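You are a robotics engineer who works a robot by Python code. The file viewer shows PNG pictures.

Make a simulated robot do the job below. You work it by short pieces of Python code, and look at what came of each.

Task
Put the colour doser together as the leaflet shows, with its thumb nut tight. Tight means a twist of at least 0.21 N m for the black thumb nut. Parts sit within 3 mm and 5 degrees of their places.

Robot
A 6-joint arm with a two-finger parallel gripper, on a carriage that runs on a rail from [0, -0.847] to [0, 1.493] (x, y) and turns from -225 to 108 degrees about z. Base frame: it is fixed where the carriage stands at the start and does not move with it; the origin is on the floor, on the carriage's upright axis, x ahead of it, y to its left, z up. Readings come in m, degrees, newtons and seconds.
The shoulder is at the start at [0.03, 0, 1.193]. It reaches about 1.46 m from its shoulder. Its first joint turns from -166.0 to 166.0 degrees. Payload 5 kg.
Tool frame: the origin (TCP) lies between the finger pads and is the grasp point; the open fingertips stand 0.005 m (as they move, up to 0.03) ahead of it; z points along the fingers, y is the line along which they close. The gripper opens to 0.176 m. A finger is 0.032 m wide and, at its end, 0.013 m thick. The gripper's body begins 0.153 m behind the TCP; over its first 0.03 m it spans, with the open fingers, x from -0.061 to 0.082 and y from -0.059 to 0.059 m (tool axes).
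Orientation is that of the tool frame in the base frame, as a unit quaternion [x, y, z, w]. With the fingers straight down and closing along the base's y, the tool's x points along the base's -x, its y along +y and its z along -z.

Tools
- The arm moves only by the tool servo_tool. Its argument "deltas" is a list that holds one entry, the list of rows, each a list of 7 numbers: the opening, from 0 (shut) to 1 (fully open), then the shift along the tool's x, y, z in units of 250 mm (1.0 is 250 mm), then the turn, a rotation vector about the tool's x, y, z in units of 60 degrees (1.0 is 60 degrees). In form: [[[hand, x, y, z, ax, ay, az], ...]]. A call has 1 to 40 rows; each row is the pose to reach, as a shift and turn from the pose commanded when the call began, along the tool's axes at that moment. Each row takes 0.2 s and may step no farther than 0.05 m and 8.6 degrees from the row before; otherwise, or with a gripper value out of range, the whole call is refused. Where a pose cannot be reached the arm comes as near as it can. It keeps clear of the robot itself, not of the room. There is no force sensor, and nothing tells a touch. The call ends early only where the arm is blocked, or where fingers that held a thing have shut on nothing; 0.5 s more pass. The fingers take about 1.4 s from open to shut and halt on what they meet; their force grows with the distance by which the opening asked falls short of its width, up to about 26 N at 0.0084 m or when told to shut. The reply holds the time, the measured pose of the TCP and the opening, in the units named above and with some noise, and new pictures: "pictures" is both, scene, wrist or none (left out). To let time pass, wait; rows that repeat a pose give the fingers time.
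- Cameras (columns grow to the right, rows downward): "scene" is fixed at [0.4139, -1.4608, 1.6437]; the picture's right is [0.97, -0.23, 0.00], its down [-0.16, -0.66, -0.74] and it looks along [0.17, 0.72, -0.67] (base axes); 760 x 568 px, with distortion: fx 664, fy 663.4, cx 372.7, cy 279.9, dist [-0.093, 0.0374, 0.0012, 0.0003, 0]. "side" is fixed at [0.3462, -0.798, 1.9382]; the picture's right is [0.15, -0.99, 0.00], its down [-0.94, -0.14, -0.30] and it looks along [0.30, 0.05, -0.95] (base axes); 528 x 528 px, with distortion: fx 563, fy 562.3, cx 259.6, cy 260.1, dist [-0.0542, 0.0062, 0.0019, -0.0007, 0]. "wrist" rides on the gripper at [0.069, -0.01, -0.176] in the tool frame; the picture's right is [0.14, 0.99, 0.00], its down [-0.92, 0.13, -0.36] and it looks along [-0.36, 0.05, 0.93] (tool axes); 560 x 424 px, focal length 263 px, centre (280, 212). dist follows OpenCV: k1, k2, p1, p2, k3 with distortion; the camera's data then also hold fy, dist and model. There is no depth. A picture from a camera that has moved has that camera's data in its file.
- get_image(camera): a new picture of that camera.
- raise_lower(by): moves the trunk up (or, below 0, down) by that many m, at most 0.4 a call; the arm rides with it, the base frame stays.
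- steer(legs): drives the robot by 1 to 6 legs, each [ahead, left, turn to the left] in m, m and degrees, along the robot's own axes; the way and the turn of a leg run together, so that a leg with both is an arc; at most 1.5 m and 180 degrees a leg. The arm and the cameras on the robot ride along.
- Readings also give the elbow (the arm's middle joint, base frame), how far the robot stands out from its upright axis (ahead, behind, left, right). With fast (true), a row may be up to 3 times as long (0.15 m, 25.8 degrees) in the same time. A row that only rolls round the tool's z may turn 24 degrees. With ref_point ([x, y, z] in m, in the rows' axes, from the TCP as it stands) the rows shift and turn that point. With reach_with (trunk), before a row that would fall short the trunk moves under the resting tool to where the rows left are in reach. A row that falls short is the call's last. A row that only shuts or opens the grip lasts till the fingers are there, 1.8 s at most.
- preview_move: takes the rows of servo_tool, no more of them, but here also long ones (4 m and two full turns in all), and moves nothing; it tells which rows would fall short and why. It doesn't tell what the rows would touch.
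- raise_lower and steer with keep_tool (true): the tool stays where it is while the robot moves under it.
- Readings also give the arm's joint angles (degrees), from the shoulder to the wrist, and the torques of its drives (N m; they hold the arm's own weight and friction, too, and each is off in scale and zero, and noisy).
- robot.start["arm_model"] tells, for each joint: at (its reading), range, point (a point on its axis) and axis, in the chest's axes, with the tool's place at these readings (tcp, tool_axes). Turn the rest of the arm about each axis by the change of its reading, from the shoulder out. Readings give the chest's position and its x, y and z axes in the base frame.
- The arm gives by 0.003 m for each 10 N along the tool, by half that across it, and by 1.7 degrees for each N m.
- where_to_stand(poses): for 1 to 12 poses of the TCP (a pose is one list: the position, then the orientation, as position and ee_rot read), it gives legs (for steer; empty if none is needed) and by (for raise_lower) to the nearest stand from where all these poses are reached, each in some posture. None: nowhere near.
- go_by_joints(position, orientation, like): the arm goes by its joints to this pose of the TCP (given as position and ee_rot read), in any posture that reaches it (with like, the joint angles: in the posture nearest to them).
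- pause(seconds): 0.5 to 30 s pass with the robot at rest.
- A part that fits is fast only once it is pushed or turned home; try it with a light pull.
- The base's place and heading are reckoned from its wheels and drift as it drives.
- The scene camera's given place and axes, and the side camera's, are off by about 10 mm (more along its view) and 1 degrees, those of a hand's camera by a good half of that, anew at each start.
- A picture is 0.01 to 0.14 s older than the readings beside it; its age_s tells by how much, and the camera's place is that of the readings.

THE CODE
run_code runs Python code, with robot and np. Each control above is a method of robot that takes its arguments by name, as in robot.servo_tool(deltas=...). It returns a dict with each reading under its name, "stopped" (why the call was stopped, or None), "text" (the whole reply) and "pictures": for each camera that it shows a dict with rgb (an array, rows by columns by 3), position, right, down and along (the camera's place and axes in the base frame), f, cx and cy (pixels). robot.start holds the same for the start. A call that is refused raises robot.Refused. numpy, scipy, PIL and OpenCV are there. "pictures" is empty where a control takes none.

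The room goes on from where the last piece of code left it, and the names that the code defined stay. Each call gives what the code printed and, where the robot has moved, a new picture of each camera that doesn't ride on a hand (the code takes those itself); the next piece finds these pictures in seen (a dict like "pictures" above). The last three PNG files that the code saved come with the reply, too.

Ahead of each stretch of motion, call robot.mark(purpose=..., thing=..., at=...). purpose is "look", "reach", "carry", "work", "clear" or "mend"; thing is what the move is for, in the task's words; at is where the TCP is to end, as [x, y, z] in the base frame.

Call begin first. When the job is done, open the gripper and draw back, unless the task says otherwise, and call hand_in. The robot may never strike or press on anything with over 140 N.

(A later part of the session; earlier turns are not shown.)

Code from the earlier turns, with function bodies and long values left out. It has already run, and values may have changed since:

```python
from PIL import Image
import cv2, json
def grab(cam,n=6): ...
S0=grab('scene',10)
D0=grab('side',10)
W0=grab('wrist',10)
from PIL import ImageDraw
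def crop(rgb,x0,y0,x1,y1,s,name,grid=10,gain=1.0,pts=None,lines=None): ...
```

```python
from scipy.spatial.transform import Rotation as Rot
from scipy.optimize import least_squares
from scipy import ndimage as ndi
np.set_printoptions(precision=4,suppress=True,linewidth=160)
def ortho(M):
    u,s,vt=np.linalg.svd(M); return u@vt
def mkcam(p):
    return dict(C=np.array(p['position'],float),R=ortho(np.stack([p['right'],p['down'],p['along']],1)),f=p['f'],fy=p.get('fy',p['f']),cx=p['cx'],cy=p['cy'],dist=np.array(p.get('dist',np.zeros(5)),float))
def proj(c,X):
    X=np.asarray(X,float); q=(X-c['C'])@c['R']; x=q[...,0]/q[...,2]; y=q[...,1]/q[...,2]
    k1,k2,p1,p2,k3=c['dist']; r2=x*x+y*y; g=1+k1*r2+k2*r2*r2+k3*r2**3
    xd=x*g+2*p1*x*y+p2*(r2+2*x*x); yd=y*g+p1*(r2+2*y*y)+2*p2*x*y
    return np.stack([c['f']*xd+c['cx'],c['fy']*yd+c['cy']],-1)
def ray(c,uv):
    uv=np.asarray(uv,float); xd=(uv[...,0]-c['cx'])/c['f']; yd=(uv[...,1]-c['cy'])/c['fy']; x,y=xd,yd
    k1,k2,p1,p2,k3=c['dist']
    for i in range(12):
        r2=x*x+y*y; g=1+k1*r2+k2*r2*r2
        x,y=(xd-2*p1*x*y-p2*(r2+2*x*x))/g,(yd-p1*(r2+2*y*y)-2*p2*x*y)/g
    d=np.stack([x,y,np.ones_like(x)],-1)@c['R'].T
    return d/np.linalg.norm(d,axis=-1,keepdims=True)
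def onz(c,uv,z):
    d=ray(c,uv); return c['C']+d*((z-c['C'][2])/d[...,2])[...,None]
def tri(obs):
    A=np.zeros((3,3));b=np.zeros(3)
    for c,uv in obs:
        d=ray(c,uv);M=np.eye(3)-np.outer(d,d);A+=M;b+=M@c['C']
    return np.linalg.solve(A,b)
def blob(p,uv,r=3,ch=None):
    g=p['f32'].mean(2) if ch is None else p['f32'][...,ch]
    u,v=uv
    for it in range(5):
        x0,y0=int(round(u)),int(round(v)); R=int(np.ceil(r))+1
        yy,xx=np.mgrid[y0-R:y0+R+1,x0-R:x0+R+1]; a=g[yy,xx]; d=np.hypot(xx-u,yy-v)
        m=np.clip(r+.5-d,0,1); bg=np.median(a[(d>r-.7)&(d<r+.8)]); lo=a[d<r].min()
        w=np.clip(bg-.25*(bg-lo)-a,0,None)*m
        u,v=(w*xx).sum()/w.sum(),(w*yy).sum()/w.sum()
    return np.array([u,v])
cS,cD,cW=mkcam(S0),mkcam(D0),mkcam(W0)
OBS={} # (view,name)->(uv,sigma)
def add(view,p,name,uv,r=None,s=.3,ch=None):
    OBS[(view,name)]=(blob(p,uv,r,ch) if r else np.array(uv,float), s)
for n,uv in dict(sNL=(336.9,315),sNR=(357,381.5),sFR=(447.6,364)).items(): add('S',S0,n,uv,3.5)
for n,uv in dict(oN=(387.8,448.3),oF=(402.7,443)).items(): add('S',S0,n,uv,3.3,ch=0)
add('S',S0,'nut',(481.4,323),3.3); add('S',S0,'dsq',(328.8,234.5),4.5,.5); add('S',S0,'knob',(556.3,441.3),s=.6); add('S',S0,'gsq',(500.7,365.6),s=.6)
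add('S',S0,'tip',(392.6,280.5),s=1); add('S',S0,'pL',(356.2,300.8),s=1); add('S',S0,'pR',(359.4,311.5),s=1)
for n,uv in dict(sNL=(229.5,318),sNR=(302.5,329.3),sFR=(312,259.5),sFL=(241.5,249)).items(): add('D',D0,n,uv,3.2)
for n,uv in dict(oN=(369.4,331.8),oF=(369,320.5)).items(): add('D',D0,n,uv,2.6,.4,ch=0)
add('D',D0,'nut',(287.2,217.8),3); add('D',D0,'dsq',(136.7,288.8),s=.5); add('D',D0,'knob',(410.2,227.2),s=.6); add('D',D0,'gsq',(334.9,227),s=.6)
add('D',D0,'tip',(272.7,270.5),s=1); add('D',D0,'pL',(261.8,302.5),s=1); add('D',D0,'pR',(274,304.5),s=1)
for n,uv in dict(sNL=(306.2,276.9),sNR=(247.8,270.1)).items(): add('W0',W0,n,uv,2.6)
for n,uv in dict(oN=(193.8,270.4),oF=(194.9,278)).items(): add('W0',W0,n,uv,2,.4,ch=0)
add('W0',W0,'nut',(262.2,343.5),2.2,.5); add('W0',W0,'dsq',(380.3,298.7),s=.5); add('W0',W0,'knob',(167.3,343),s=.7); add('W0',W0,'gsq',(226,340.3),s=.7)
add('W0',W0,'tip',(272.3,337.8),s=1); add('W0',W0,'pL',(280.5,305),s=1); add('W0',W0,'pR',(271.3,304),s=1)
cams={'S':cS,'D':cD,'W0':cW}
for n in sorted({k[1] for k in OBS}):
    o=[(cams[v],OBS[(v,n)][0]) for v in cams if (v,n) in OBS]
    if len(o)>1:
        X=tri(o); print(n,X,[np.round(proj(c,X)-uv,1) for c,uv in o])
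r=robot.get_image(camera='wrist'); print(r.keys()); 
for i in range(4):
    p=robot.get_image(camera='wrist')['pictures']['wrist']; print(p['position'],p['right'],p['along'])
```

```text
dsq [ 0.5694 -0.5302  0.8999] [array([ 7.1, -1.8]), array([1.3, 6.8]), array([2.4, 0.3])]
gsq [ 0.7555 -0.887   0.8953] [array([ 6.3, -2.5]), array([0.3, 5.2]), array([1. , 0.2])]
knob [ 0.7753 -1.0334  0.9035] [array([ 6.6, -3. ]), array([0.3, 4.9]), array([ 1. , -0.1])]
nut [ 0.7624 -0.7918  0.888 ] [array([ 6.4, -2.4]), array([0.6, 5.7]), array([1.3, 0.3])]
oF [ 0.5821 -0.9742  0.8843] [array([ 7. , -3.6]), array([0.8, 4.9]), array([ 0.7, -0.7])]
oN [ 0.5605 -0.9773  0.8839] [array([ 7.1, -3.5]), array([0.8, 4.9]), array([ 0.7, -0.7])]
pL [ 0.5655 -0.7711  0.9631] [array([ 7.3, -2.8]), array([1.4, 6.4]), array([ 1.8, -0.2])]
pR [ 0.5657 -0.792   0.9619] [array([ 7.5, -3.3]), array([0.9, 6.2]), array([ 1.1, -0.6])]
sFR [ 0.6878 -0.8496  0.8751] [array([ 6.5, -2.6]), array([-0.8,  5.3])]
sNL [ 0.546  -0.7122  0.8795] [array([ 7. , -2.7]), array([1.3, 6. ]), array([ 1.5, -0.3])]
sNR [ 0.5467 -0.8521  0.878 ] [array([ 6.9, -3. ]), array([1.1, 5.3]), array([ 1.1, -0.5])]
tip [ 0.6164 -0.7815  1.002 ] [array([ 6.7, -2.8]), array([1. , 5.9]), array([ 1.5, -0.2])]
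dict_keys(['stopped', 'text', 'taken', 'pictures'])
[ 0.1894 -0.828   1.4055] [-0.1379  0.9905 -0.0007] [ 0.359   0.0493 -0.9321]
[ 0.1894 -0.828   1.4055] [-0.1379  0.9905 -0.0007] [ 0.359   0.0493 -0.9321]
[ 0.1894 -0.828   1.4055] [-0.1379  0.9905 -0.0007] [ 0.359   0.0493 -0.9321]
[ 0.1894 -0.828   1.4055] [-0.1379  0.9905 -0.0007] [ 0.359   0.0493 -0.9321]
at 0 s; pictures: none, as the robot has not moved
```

```python
R0=Rot.from_quat([0,1,0,0])
def Ryaw(y): return Rot.from_euler('z',y,degrees=True)*R0
def adj(c,d):
    c=dict(c); c['C']=c['C']+c['R']@d[:3]; c['R']=c['R']@Rot.from_rotvec(d[3:6]).as_matrix(); return c
names=sorted({k[1] for k in OBS if sum((v,k[1]) in OBS for v in cams)>1})
X0=np.array([tri([(cams[v],OBS[(v,n)][0]) for v in cams if (v,n) in OBS]) for n in names])
def res(x):
    cc={v:adj(cams[v],x[6*i:6*i+6]) for i,v in enumerate(cams)}; X=dict(zip(names,x[18:].reshape(-1,3)))
    r=[(proj(cc[v],X[n])-uv)/s for (v,n),(uv,s) in OBS.items() if n in X]
    sg=np.array([.006,.006,.012,.01,.01,.01]); r+=[x[:6]/sg,x[6:12]/sg,x[12:18]/sg/.55]
    r+=[np.array([X['sNL'][2]-X['sNR'][2],X['sFR'][2]-X['sNR'][2],X['oN'][2]-X['oF'][2],X['pL'][2]-X['pR'][2]])/.0002]
    return np.concatenate(r)
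s=least_squares(res,np.r_[np.zeros(18),X0.ravel()]); print(s.cost,s.x[:18].reshape(3,6))
PT=dict(zip(names,s.x[18:].reshape(-1,3)))
for n in names: print(n,PT[n])
CC={v:adj(cams[v],s.x[6*i:6*i+6]) for i,v in enumerate(cams)}
poses=[[.569,-.53,.91,*Ryaw(0).as_quat()],[.617,-.782,1.15,*Ryaw(0).as_quat()],[.57,-.99,.9,*Ryaw(-82).as_quat()],[.755,-.887,.91,*Ryaw(-20).as_quat()],[.775,-1.033,.91,*Ryaw(0).as_quat()],[.775,-1.033,1.12,*Ryaw(0).as_quat()],[.75,-.63,1.15,*Ryaw(0).as_quat()]]
print(robot.where_to_stand(poses=[[float(a) for a in p] for p in poses])['text'])
def topview(p,c,ctr,half,z,res=.0001,gain=1.):
    n=int(2*half/res); a=(np.arange(n)-n/2+.5)*res
    XX,YY=np.meshgrid(ctr[0]-a,ctr[1]-a,indexing='ij')
    uv=proj(c,np.stack([XX,YY,np.full_like(XX,z)],-1)).astype(np.float32)
    return np.clip(cv2.remap(p['f32'].astype(np.float32),uv[...,0],uv[...,1],cv2.INTER_CUBIC)*gain,0,255).astype(np.uint8)
Image.fromarray(np.hstack([topview(p,CC[v],PT['dsq'],.025,PT['dsq'][2],gain=1.3) for v,p in (('S',S0),('D',D0),('W0',W0))])).save('a.png')
crop(S0['rgb'],0,0,160,200,6,'b.png',gain=1.4)
```

```text
3.7344294770024233 [[ 0.0053 -0.003   0.003  -0.0044  0.0117  0.0037]
 [ 0.0018  0.0019  0.0029 -0.005   0.0013 -0.0039]
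 [ 0.0004 -0.0013 -0.0014  0.0007  0.0025  0.0017]]
dsq [ 0.5767 -0.5277  0.8894]
gsq [ 0.7629 -0.8893  0.8869]
knob [ 0.7819 -1.0368  0.8961]
nut [ 0.7706 -0.7929  0.8784]
oF [ 0.5872 -0.9768  0.8767]
oN [ 0.5655 -0.9799  0.8767]
pL [ 0.5719 -0.7714  0.9543]
pR [ 0.5716 -0.7931  0.9543]
sFR [ 0.6938 -0.8538  0.8696]
sNL [ 0.5523 -0.7119  0.8696]
sNR [ 0.5524 -0.8535  0.8696]
tip [ 0.6231 -0.7825  0.9943]
legs: [[0.0, -0.6, 0.0]]
by: 0.0
at 0 s; pictures: scene, side, a.png, b.png
```

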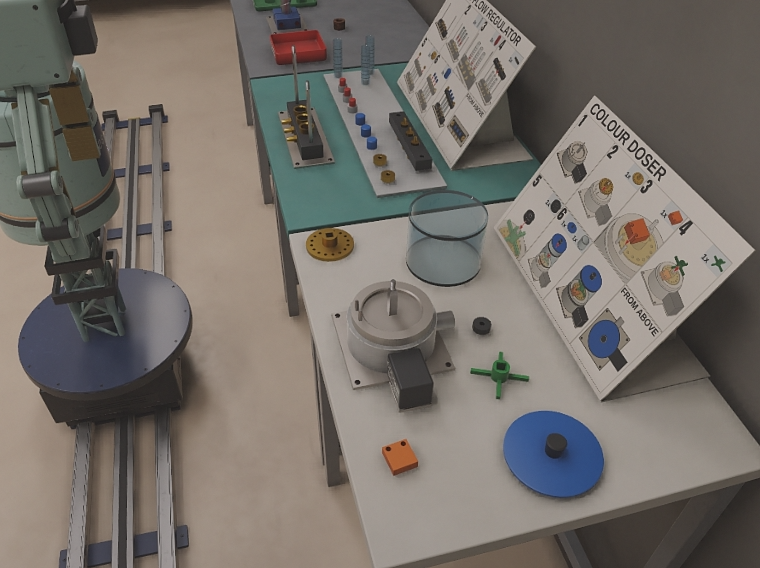

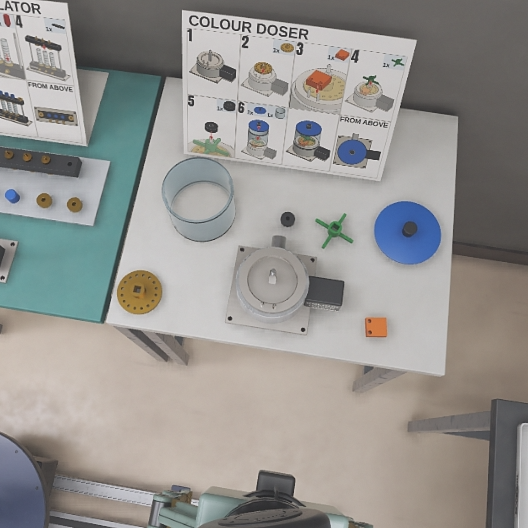

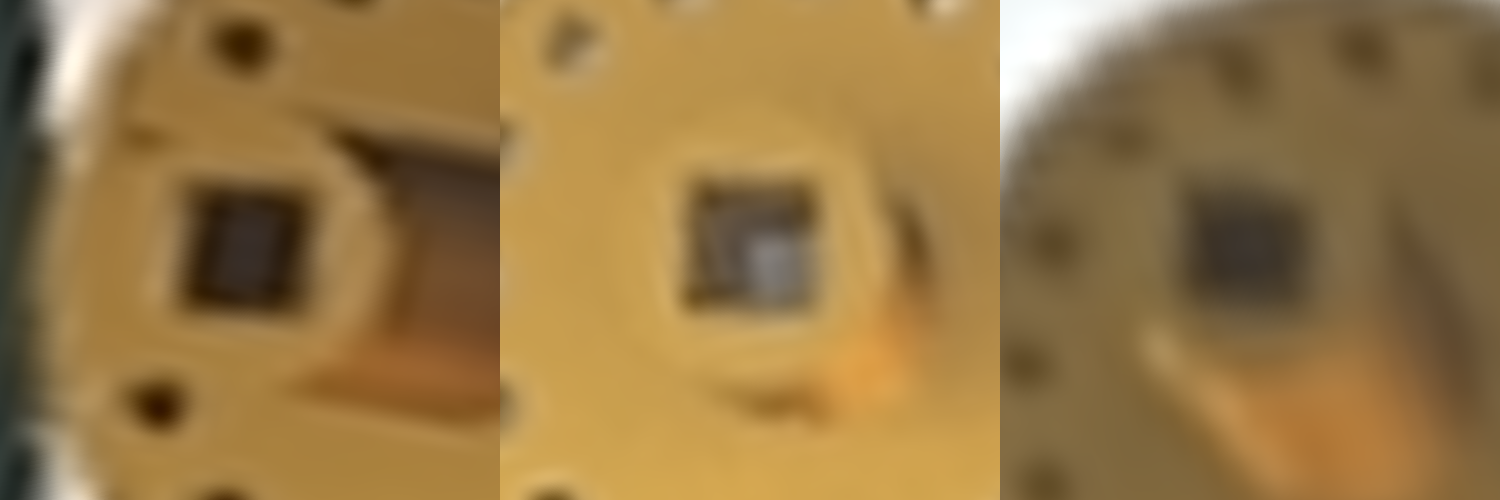

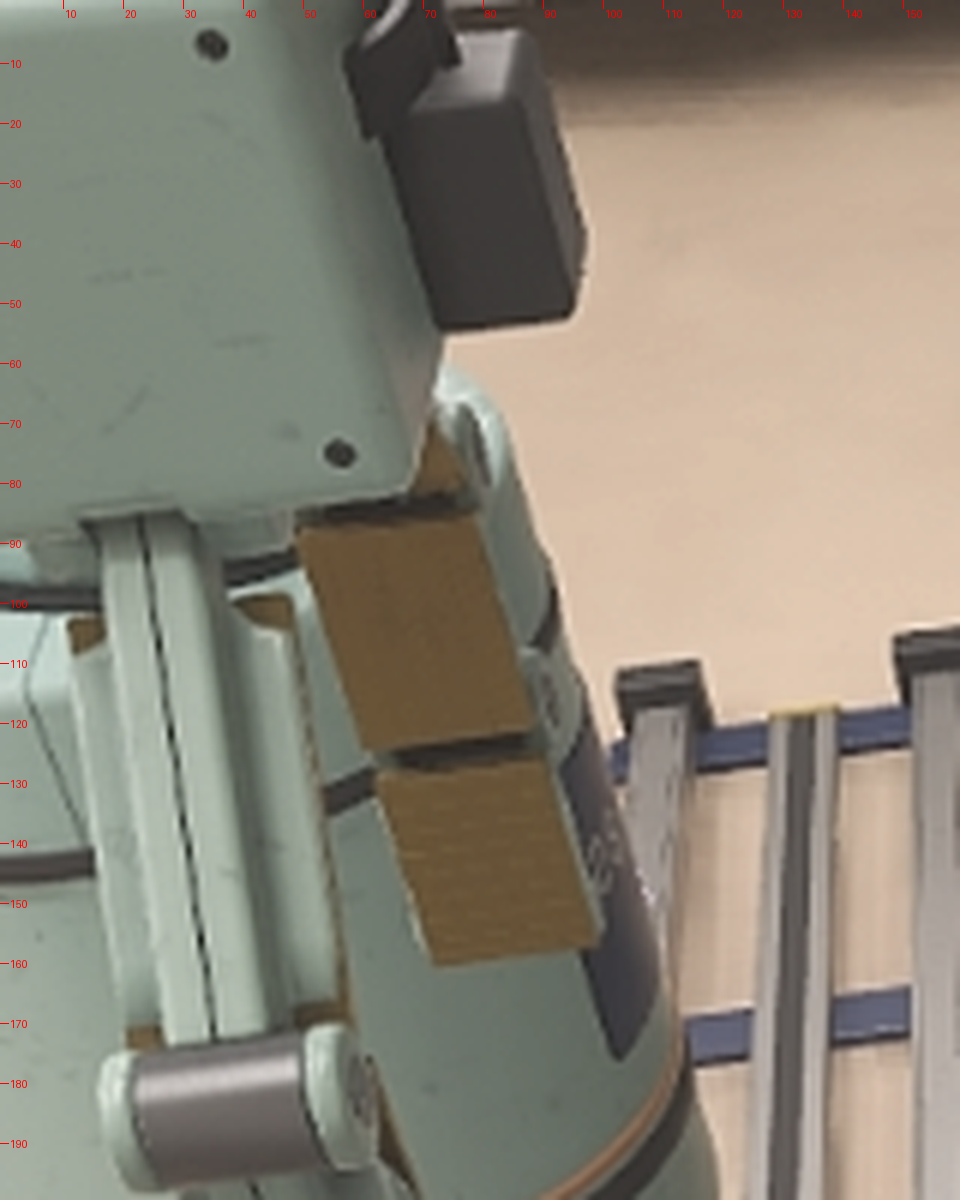

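```python
robot.mark(purpose='reach',thing='brass dosing disc',at=[0.2585,-0.8175,1.23])
r=robot.steer(legs=[[0,-0.55,0]],keep_tool=True); print(r['text'])
W1=grab('wrist'); Image.fromarray(W1['rgb']).save('a.png'); print({k:v for k,v in W1.items() if k not in('rgb','f32')})
```

```text
time: 10.0
position: [0.2564, -0.8157, 1.2306]
ee_rot: [0.001, 1.0, 0.001, -0.001]
grip_width: 0.1764
joint angles: [56.4, -1.1, 0.0, 132.9, 0.0, 48.2, -56.4]
joint torques: [-7.71, -20.78, 3.29, -22.85, -0.15, -0.46, -1.11]
elbow: [0.0473, -0.4987, 1.8429]
trunk travel left (down, up): [-0.16, 0.19]
robot x, y, heading: [-0.0011, -0.4715, -0.3]
stands out: [0.327, 0.247, 2.195, 0.606]
chest position: [0.0, -0.4709, 1.1914]
chest axes: [[1.0, -0.0045, 0.0002], [0.0045, 1.0, 0.0], [-0.0002, 0.0, 1.0]]
cut short: leg 1
{'position': array([ 0.1875, -0.8251,  1.406 ]), 'right': array([-0.1347,  0.9909, -0.0011]), 'down': array([0.9235, 0.1259, 0.3622]), 'along': array([ 0.359 ,  0.0477, -0.9321]), 'f': 263.0, 'cx': 280.0, 'cy': 212.0, 'age_s': 0.026}
at 10 s; pictures: scene, side, a.png
```

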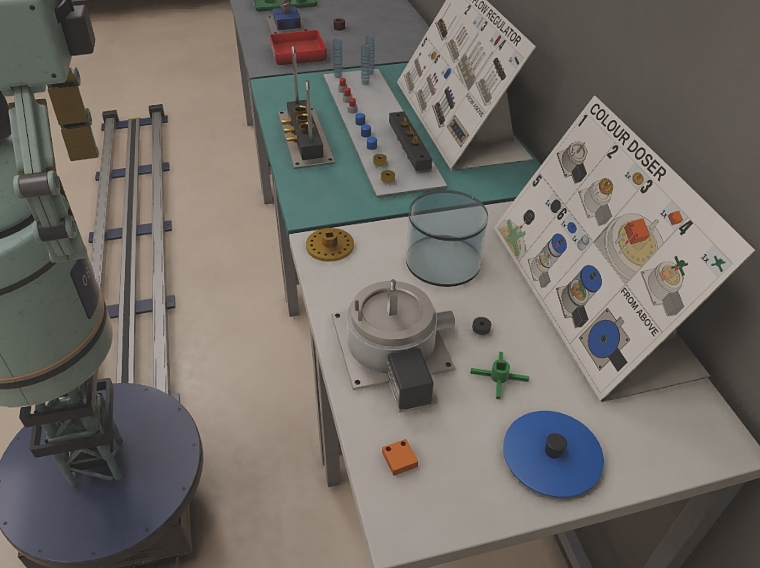

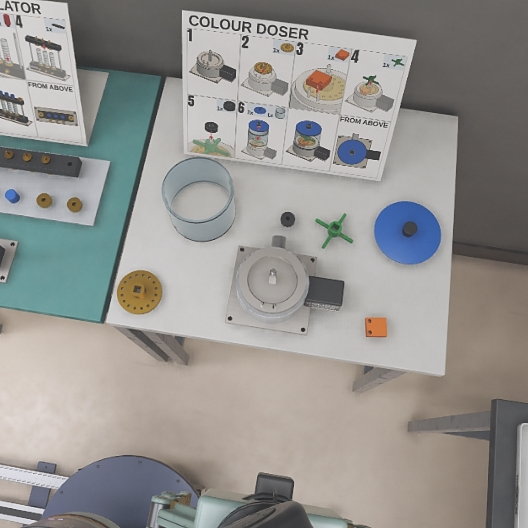

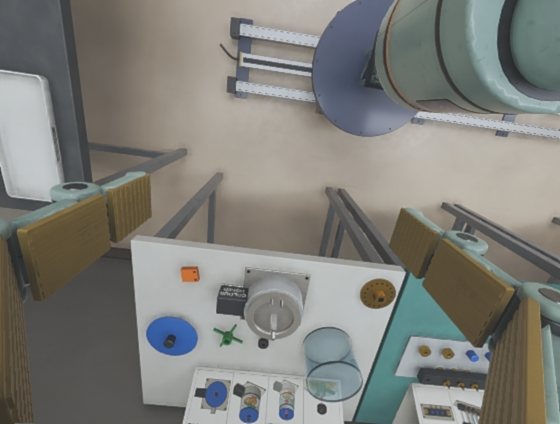

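```python
print(robot.where_to_stand(poses=[[float(a) for a in p] for p in poses])['text'])
# nominal wrist mount, from the start picture
Rs=ortho(np.array(robot.start['arm_model']['tool_axes']).T)
Rread0=Rot.from_quat(robot.start['ee_rot']).as_matrix()
MR=Rread0.T@cW['R']; MT=Rread0.T@(cW['C']-np.array(robot.start['position']))
print(MT,MR.T)
def toolpose(p):
    c=mkcam(p); R=c['R']@MR.T; return c['C']-R@MT,R
print(toolpose(W1))
WMAX=.176
class St: pass
st=St(); st.P=np.array(r['position']); st.R=Rot.from_matrix(toolpose(W1)[1]); st.g=WMAX; st.last=r
LOG=[]
def rows_of(poses):
    return [[float(np.clip(g/WMAX,0,1)),*map(float,st.R.inv().apply(np.asarray(P)-st.P)/.25),*map(float,(st.R.inv()*R).as_rotvec(degrees=True)/60)] for P,R,g in poses]
def plan(wps,v=.042,w=7.5,blend=.04,acc=3):
    # wps: (P,R,g); rounded corners and eased ends
    pts=[(st.P,st.R,st.g)]
    for P,R,g in wps: pts.append((np.array(P,float),pts[-1][1] if R is None else R,pts[-1][2] if g is None else g))
    V=np.array([np.r_[P,(R*st.R.inv()).as_rotvec(degrees=True),g] for P,R,g in pts])
    dense=[V[0]]
    for i in range(1,len(V)):
        if i<len(V)-1:
            la=np.linalg.norm(V[i,:3]-V[i-1,:3]); lb=np.linalg.norm(V[i+1,:3]-V[i,:3])
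            a=V[i]+(V[i-1]-V[i])*min(.5,blend/max(la,1e-6)); b=V[i]+(V[i+1]-V[i])*min(.5,blend/max(lb,1e-6))
            dense+=[(1-t)**2*a+2*t*(1-t)*V[i]+t*t*b for t in np.linspace(0,1,15)]
        else: dense.append(V[i])
    Dn=np.array(dense); d=np.diff(Dn,axis=0)
    s=np.r_[0,np.cumsum(np.maximum.reduce([np.linalg.norm(d[:,:3],axis=1)/v,np.linalg.norm(d[:,3:6],axis=1)/w,abs(d[:,6])/.025])+1e-9)]
    n=1
    while True:
        k=np.arange(n); sp=np.minimum(1,np.minimum(k+1,n-k)/acc)
        if sp.sum()>=s[-1]: break
        n+=1
    ss=np.cumsum(sp)/sp.sum()*s[-1]
    Q=np.stack([np.interp(ss,s,Dn[:,j]) for j in range(7)],1)
    return [(q[:3],Rot.from_rotvec(q[3:6],degrees=True)*st.R,q[6]) for q in Q]
def yawof(R):
    return (R*R0.inv()).as_euler('xyz',degrees=True)
def run(poses,show=True,**kw):
    r=robot.servo_tool(deltas=[rows_of(poses)],**kw)
    st.P,st.R,st.g=np.array(poses[-1][0],float),poses[-1][1],poses[-1][2]; st.last=r
    LOG.append((st.P.copy(),st.R,st.g,{k:v for k,v in r.items() if k!='pictures'}))
    if show:
        print('t',r['time'],'cmd',st.P,'err mm',np.round((np.array(r['position'])-st.P)*1e3,1),'rot err',np.round((Rot.from_quat(r['ee_rot'])*st.R.inv()).as_rotvec(degrees=True),2),'grip',r['grip_width'],'q',r['joint angles'],'tq',r['joint torques'])
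    ex=[l for l in r['text'].split('\n') if l.split(':')[0] not in robot.start]
    if r['stopped'] or ex: print('!!',r['stopped'],ex)
    return r
def move(wps,show=True,**kw): return run(plan(wps,**kw),show)
def preview(poses): print(robot.preview_move(deltas=[rows_of(poses)])['text'])
preview([(p[:3],Rot.from_quat(p[3:]),.05) for p in poses])
pl=plan([([.53,-.63,1.07],Ryaw(0),.09)]); print(len(pl)); preview(pl)
```

```text
legs: [[0.0005, -0.0706, 0.0]]
by: 0.0
[ 0.0691 -0.0106 -0.1755] [[ 0.1399  0.9902  0.0007]
 [-0.9228  0.1306 -0.3624]
 [-0.3589  0.05    0.932 ]]
(array([ 0.2566, -0.8149,  1.2305]), array([[-1.    ,  0.0053, -0.0001],
       [ 0.0053,  1.    , -0.0004],
       [ 0.0001, -0.0004, -1.    ]]))
every row is in reach
11
every row is in reach
at 10 s; pictures: scene, side
```

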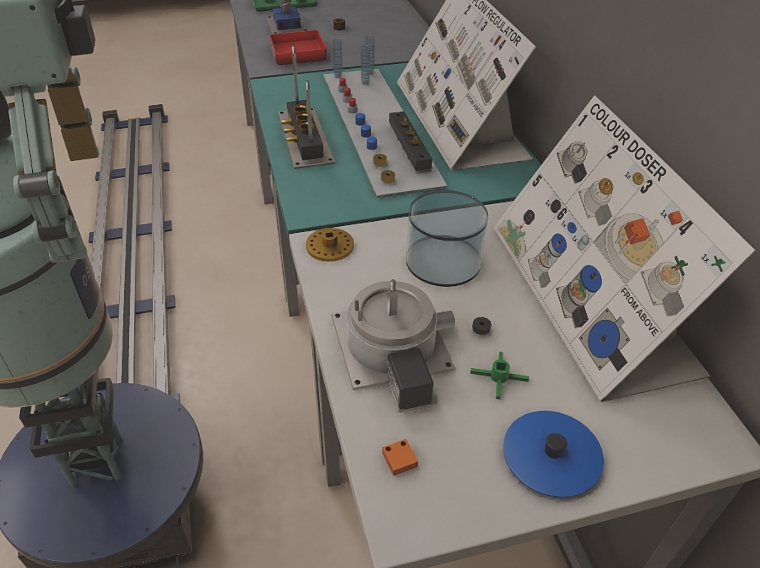

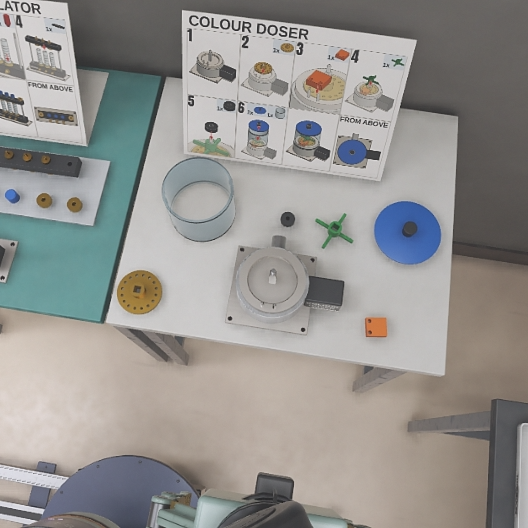

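```python
MR=Rs.T@cW['R']; MT=Rs.T@(cW['C']-np.array(robot.start['position']))
st.P,Rm=toolpose(W1); st.R=Rot.from_matrix(Rm)
VIEW={'S':S0,'D':D0,'W0':W0,'W1':W1}; CMD={}
def look(name,n=6,fixed=True):
    p=grab('wrist',n); VIEW[name]=p; CMD[name]=(st.P.copy(),st.R,st.g,st.last['grip_width'])
    if fixed: VIEW['S'+name[1:]]=grab('scene',n); VIEW['D'+name[1:]]=grab('side',3)
    P,R=toolpose(p); print(name,'cam-derived TCP',P,'minus cmd mm',np.round((P-st.P)*1e3,2),'rpy',np.round(yawof(Rot.from_matrix(R)),2))
    return p
robot.mark(purpose='reach',thing='brass dosing disc',at=[.577,-.528,.90])
move([([.52,-.66,1.06],Ryaw(0),.10)])
p=look('W2'); crop(p['rgb'],0,0,560,424,3,'a.png',grid=20)
```

```text
t 12.7 cmd [ 0.52 -0.66  1.06] err mm [ 1.  -1.7 -0.4] rot err [-0.34  0.46 -0.34] grip 0.0999 q [20.6, 20.3, 0.0, 131.7, -1.0, 28.4, -19.7] tq [-4.81, -41.94, 2.48, -20.68, -0.68, -0.42, -0.92]
!! None ["joints allow a turn about the tool's z of: [190.0, -150.0]"]
W2 cam-derived TCP [ 0.521  -0.6609  1.0599] minus cmd mm [ 1.03 -0.87 -0.13] rpy [-0.26  0.41 -0.4 ]
at 13 s; pictures: scene, side, a.png
```

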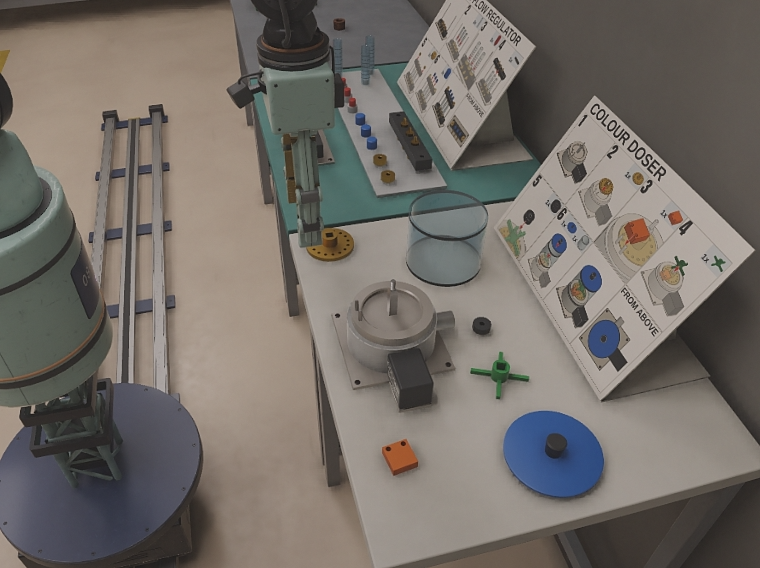

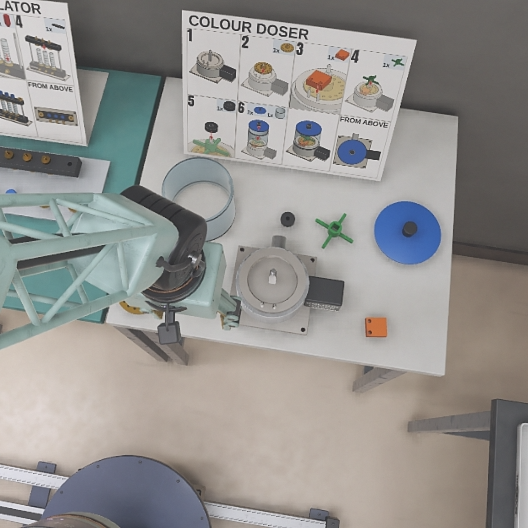

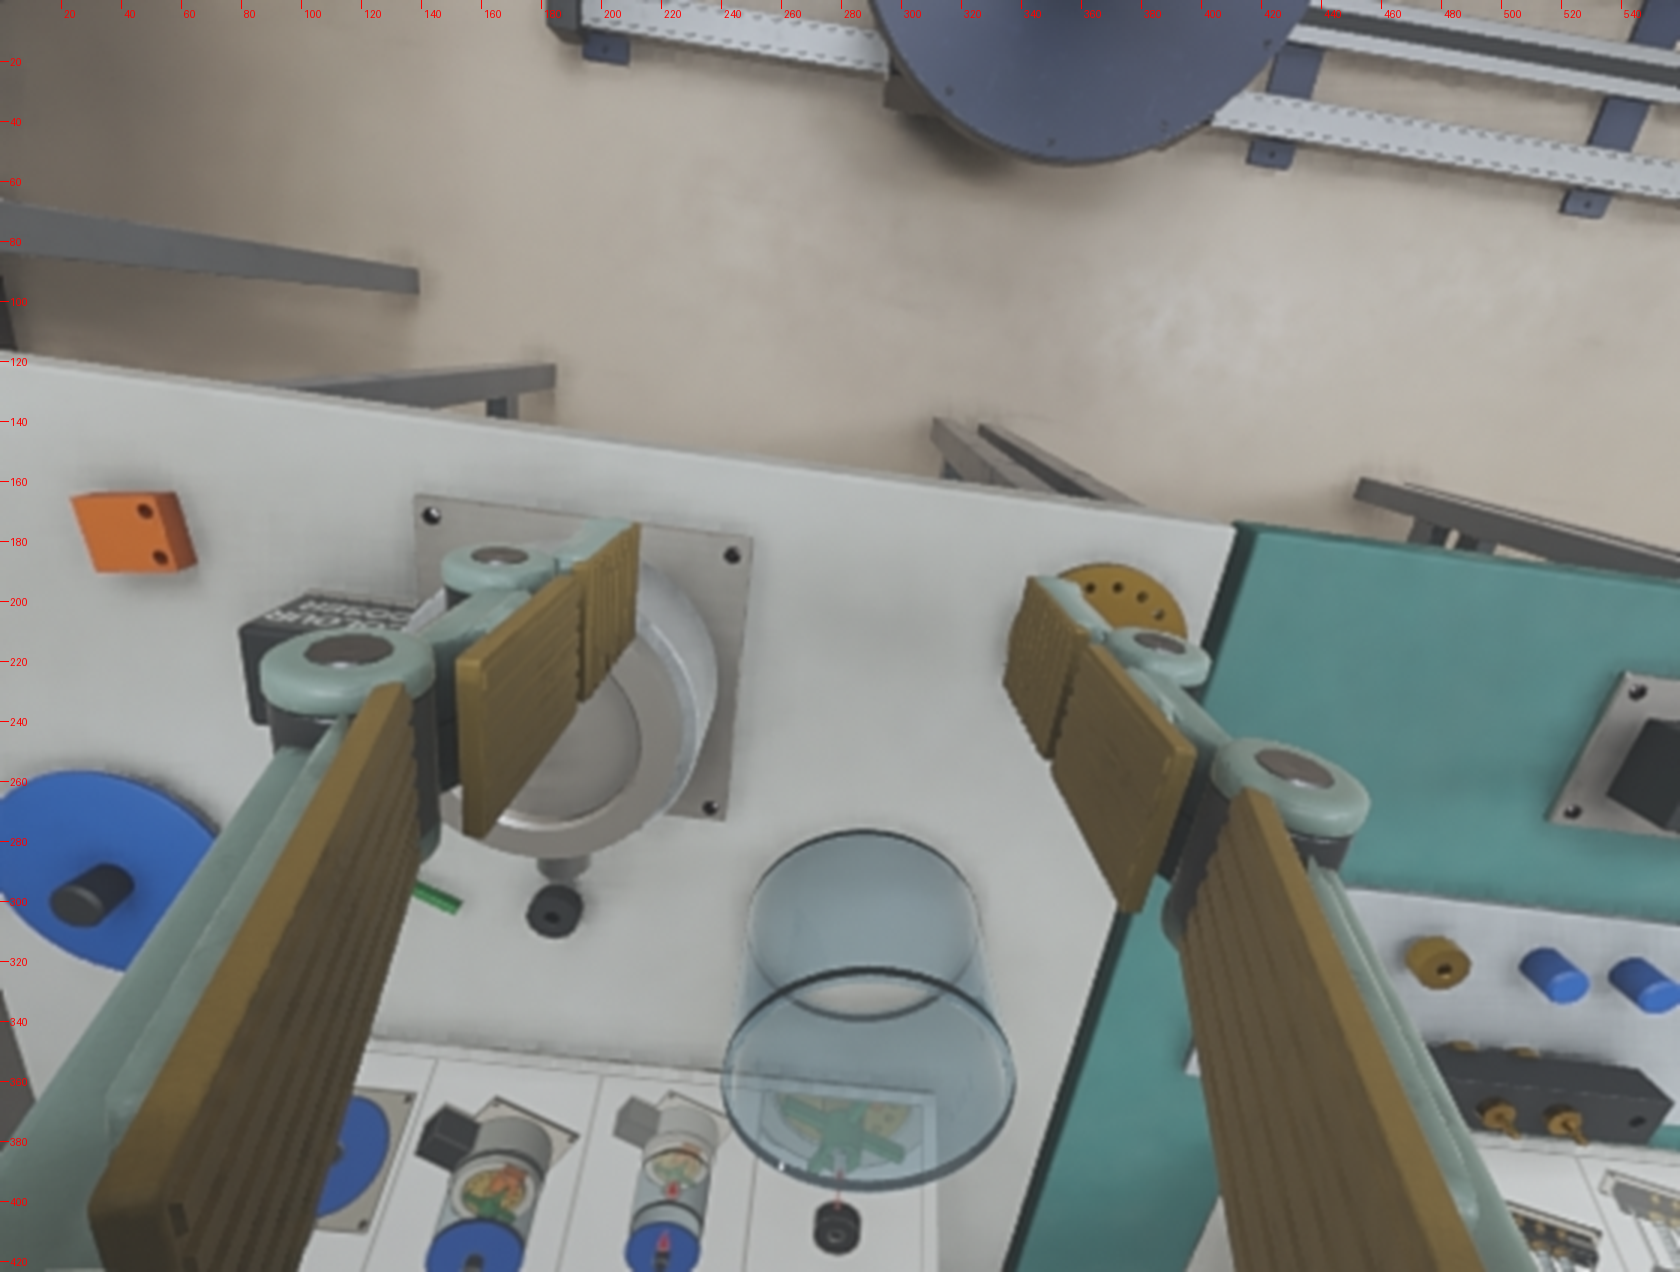

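```python
def run(poses,show=True,**kw):
    r=robot.servo_tool(deltas=[rows_of(poses)],**kw)
    st.P,st.R,st.g=np.array(poses[-1][0],float),poses[-1][1],poses[-1][2]; st.last=r
    LOG.append((st.P.copy(),st.R,st.g,{k:v for k,v in r.items() if k!='pictures'}))
    if show:
        print('t',r['time'],'cmd',st.P,'err mm',np.round((np.array(r['position'])-st.P)*1e3,1),'rot err',np.round((Rot.from_quat(r['ee_rot'])*st.R.inv()).as_rotvec(degrees=True),2),'grip',r['grip_width'],'q',r['joint angles'],'tq',r['joint torques'],'chest',r['chest position'])
    ex=[l for l in r['text'].split('\n') if l.split(':')[0] not in robot.start and not l.startswith('joints allow')]
    if r['stopped'] or ex: print('!!',r['stopped'],ex)
    return r
move([([.575,-.532,.99],Ryaw(0),.06),([.576,-.528,.955],Ryaw(0),.048)])
p=look('W3'); crop(p['rgb'],0,0,560,424,3,'a.png',grid=20); crop(p['rgb'],200,110,360,270,8,'b.png'); crop(VIEW['S3']['rgb'],280,140,380,270,9,'c.png',gain=1.4)
```

```text
t 14.5 cmd [ 0.576 -0.528  0.955] err mm [-0.8 -2.2 -1.1] rot err [-0.11  0.11 -0.23] grip 0.0476 q [5.7, 31.1, 0.0, 132.5, -0.7, 16.5, -5.1] tq [-5.54, -48.72, 4.96, -15.75, -0.48, -0.32, -1.21] chest [0.0, -0.4709, 1.1915]
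W3 cam-derived TCP [ 0.5755 -0.5286  0.9551] minus cmd mm [-0.53 -0.63  0.07] rpy [-0.18  0.26 -0.23]
at 14 s; pictures: scene, side, a.png, b.png, c.png
```

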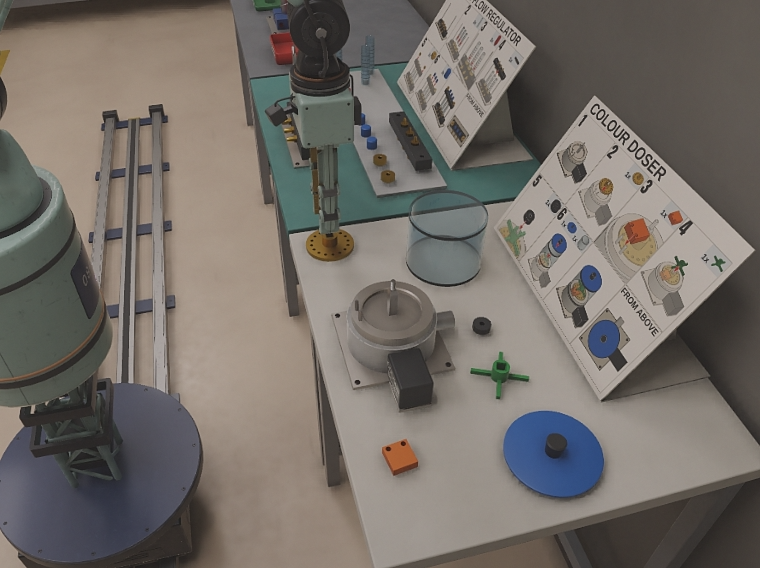

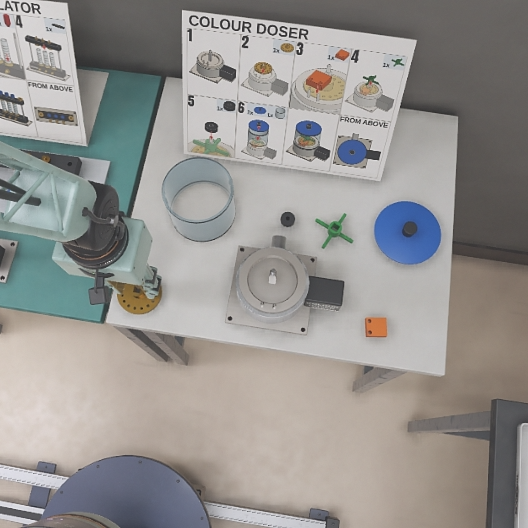

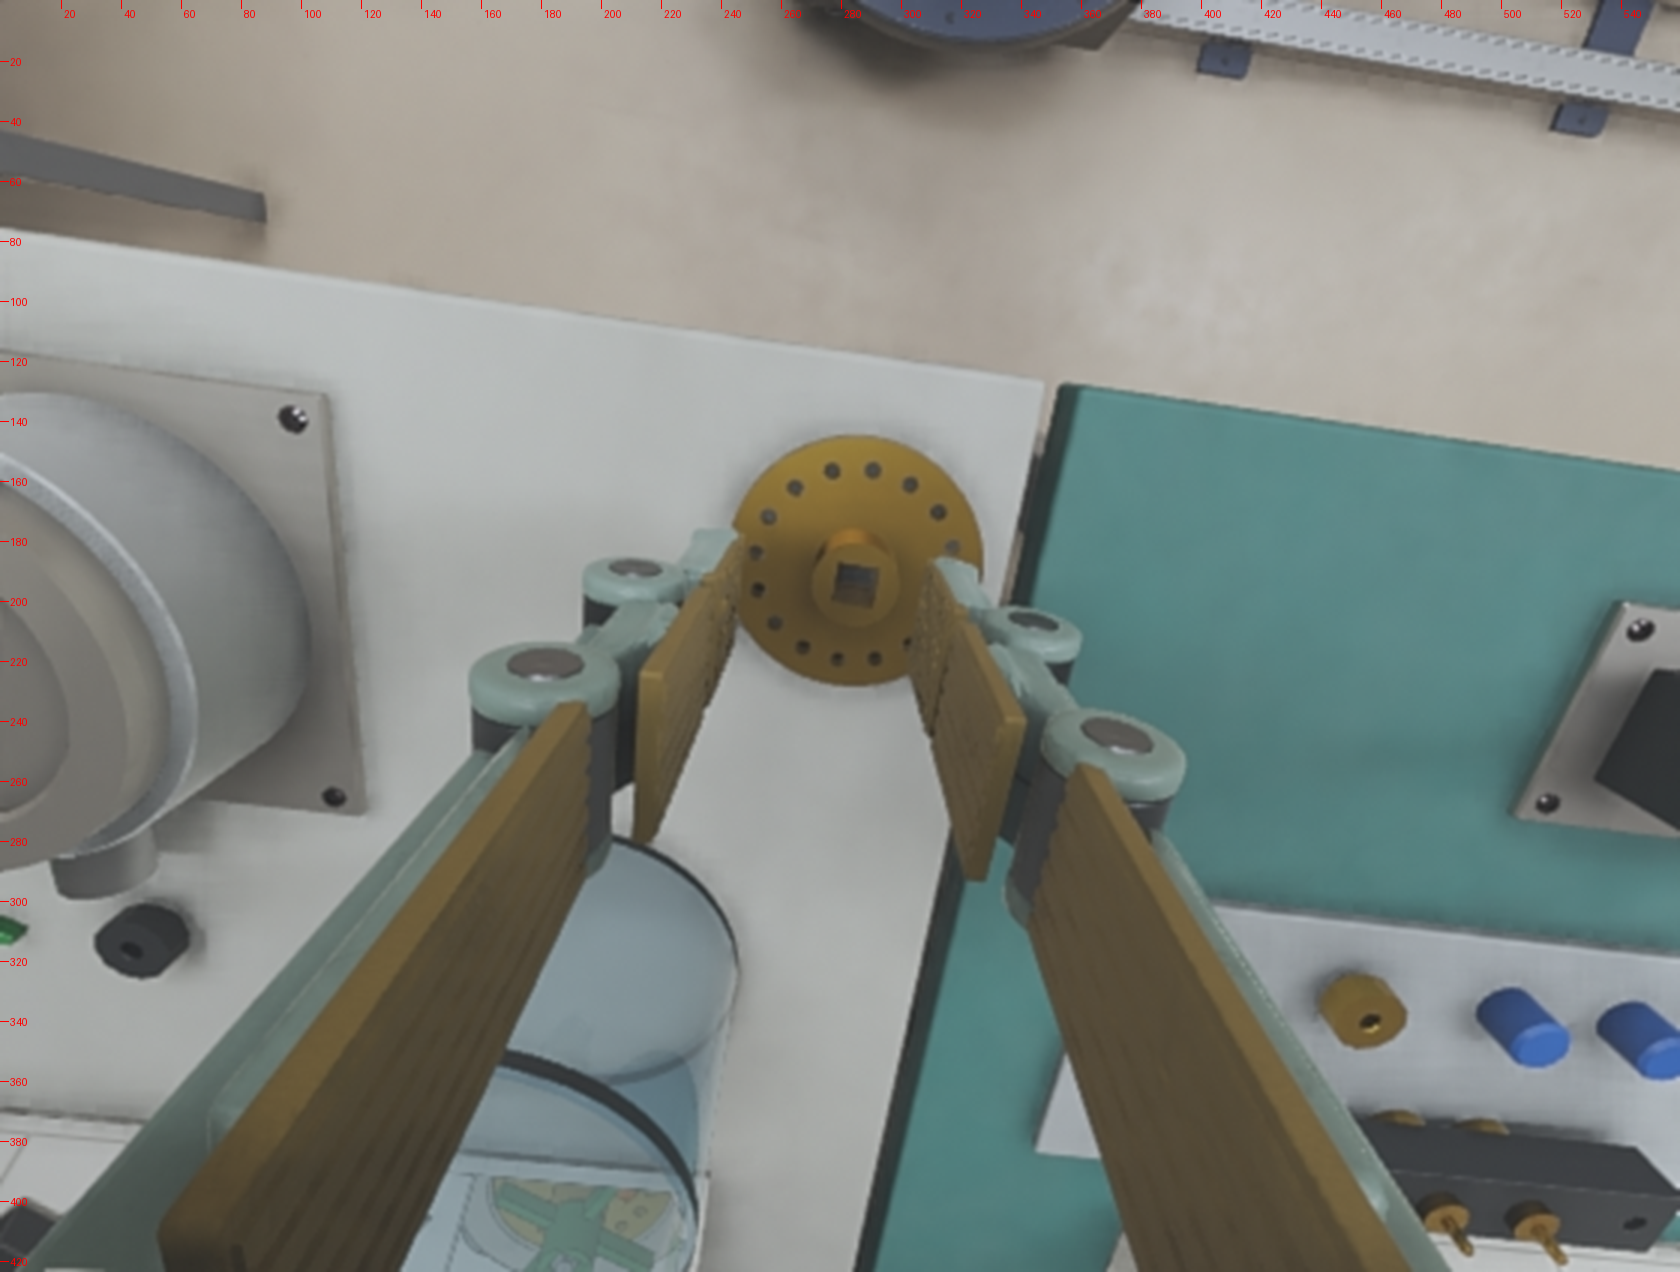

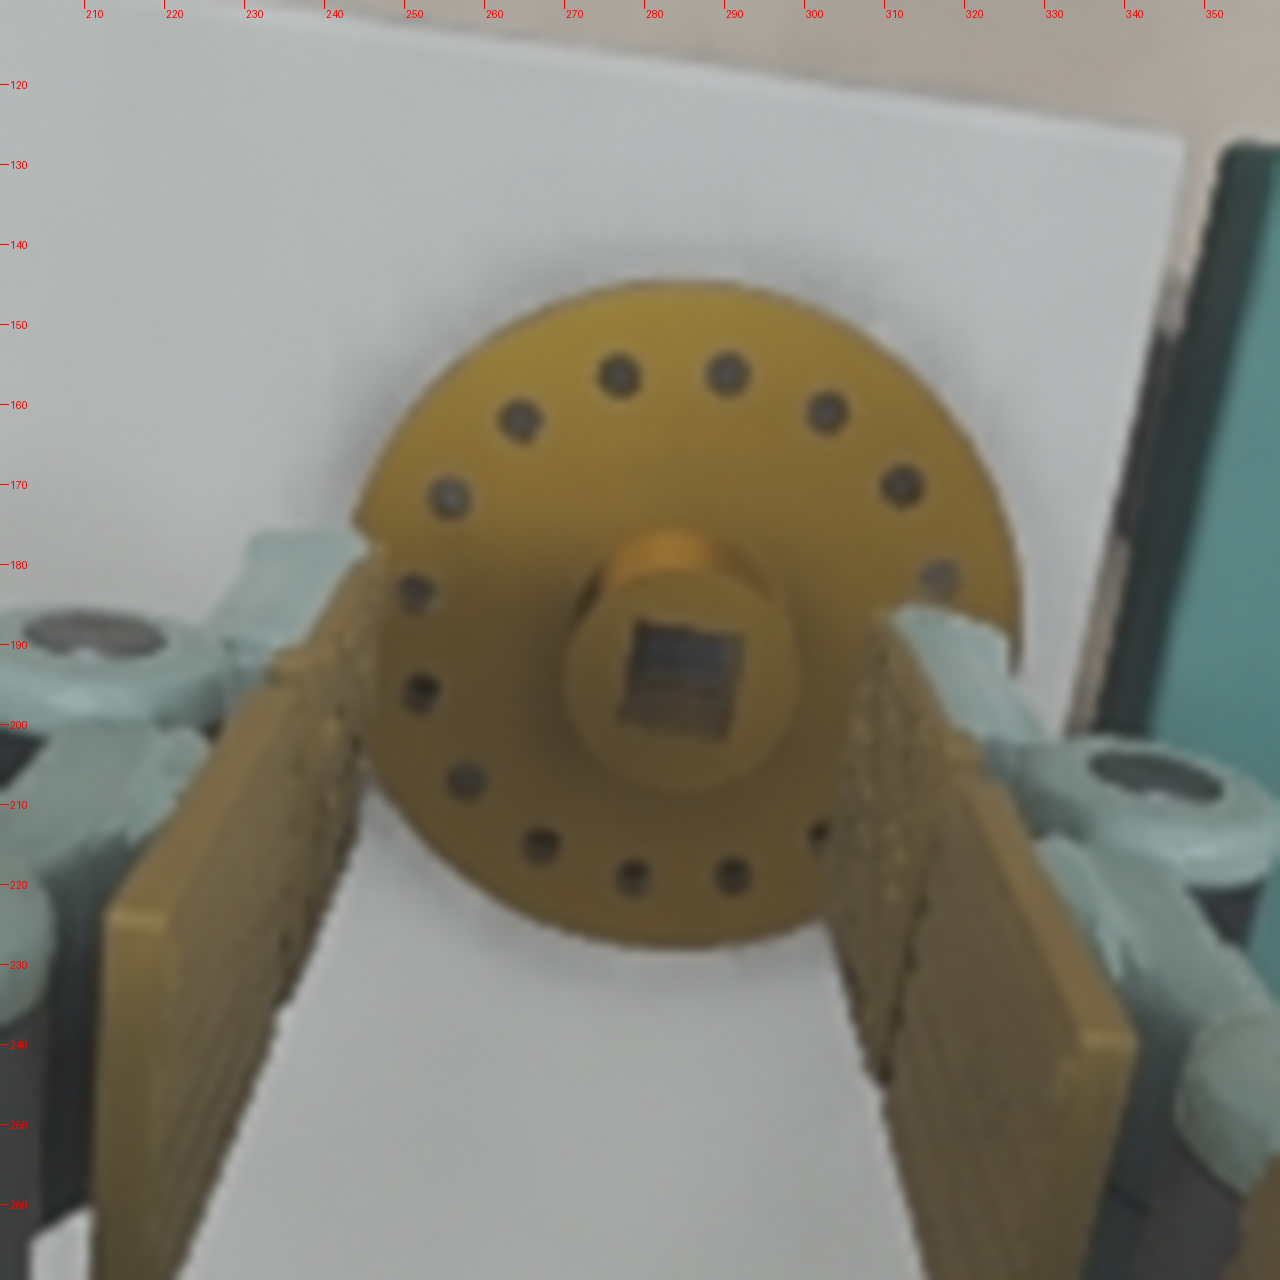

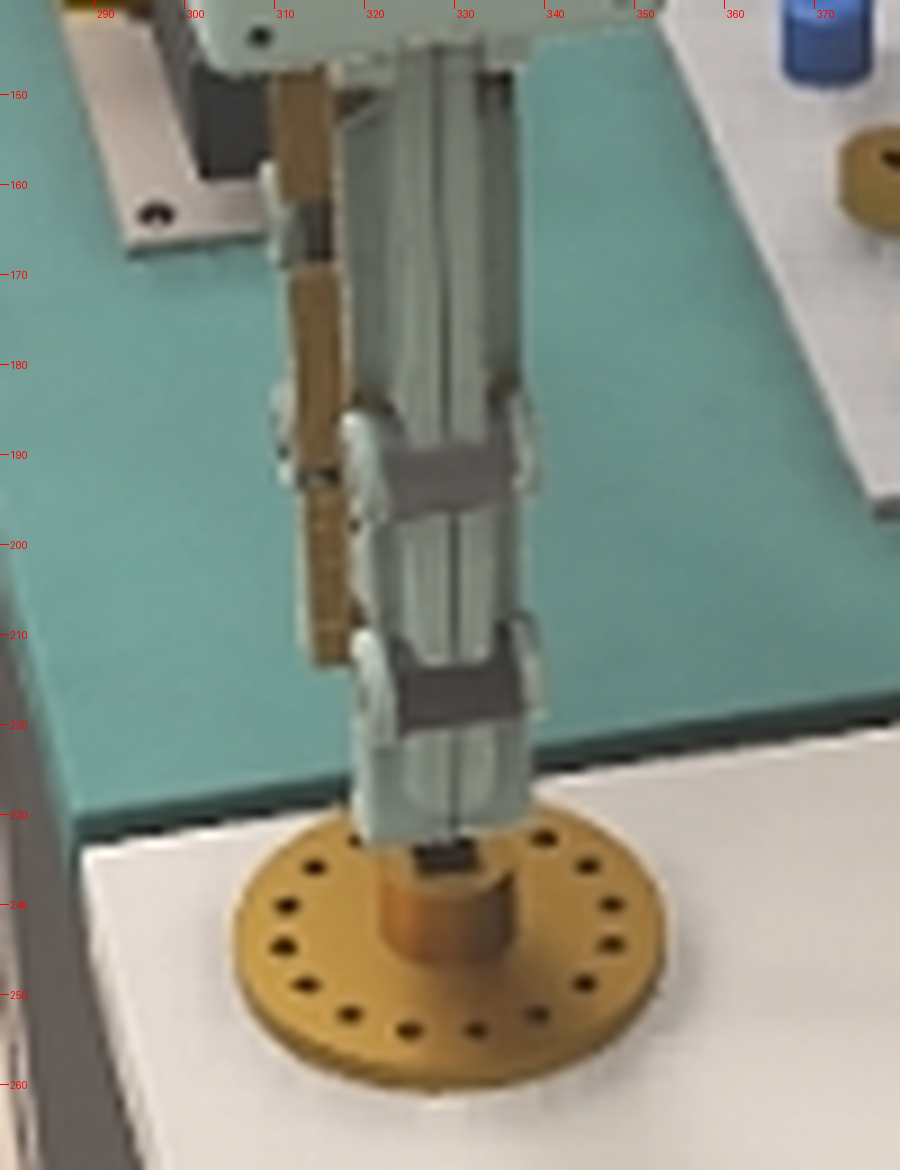

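```python
def mosaic(items,name,s=10,h=20,gain=1.3,cols=4):
    ims=[]
    for v,(u,w) in items:
        x0,y0=max(0,int(round(u))-h),max(0,int(round(w))-h)
        crop(VIEW[v]['rgb'],x0,y0,x0+2*h,y0+2*h,s,'/tmp/t.bmp',grid=5,gain=gain,pts=[(u,w)]); im=Image.open('/tmp/t.bmp').copy(); ImageDraw.Draw(im).text((2*h*s-40,2*h*s-15),v,fill=(255,255,0)); ims.append(im)
    M=Image.new('RGB',(2*h*s*cols,2*h*s*((len(ims)-1)//cols+1)))
    for i,im in enumerate(ims): M.paste(im,(2*h*s*(i%cols),2*h*s*(i//cols)))
    M.save(name)
mosaic([('W1',(149,175)),('W1',(151,216)),('W1',(400,209)),('W1',(390,247)),('W2',(212,174)),('W2',(211,213)),('W2',(342,192)),('W2',(334,227)),('W3',(247,178)),('W3',(245,213)),('W3',(309,186)),('W3',(302,222))],'a.png')
mosaic([('W2',(143.3,171.3)),('W2',(243.6,184.4)),('W2',(236.3,268.6)),('W2',(183.5,305)),('W3',(97,139)),('W3',(111,265)),('W3',(43.5,316)),('W3',(546,209.3)),('S2',(310,240)),('S',(297,163)),('S',(329,161)),('S',(389,175))],'b.png')
```

```text
at 14 s; pictures: a.png, b.png
```

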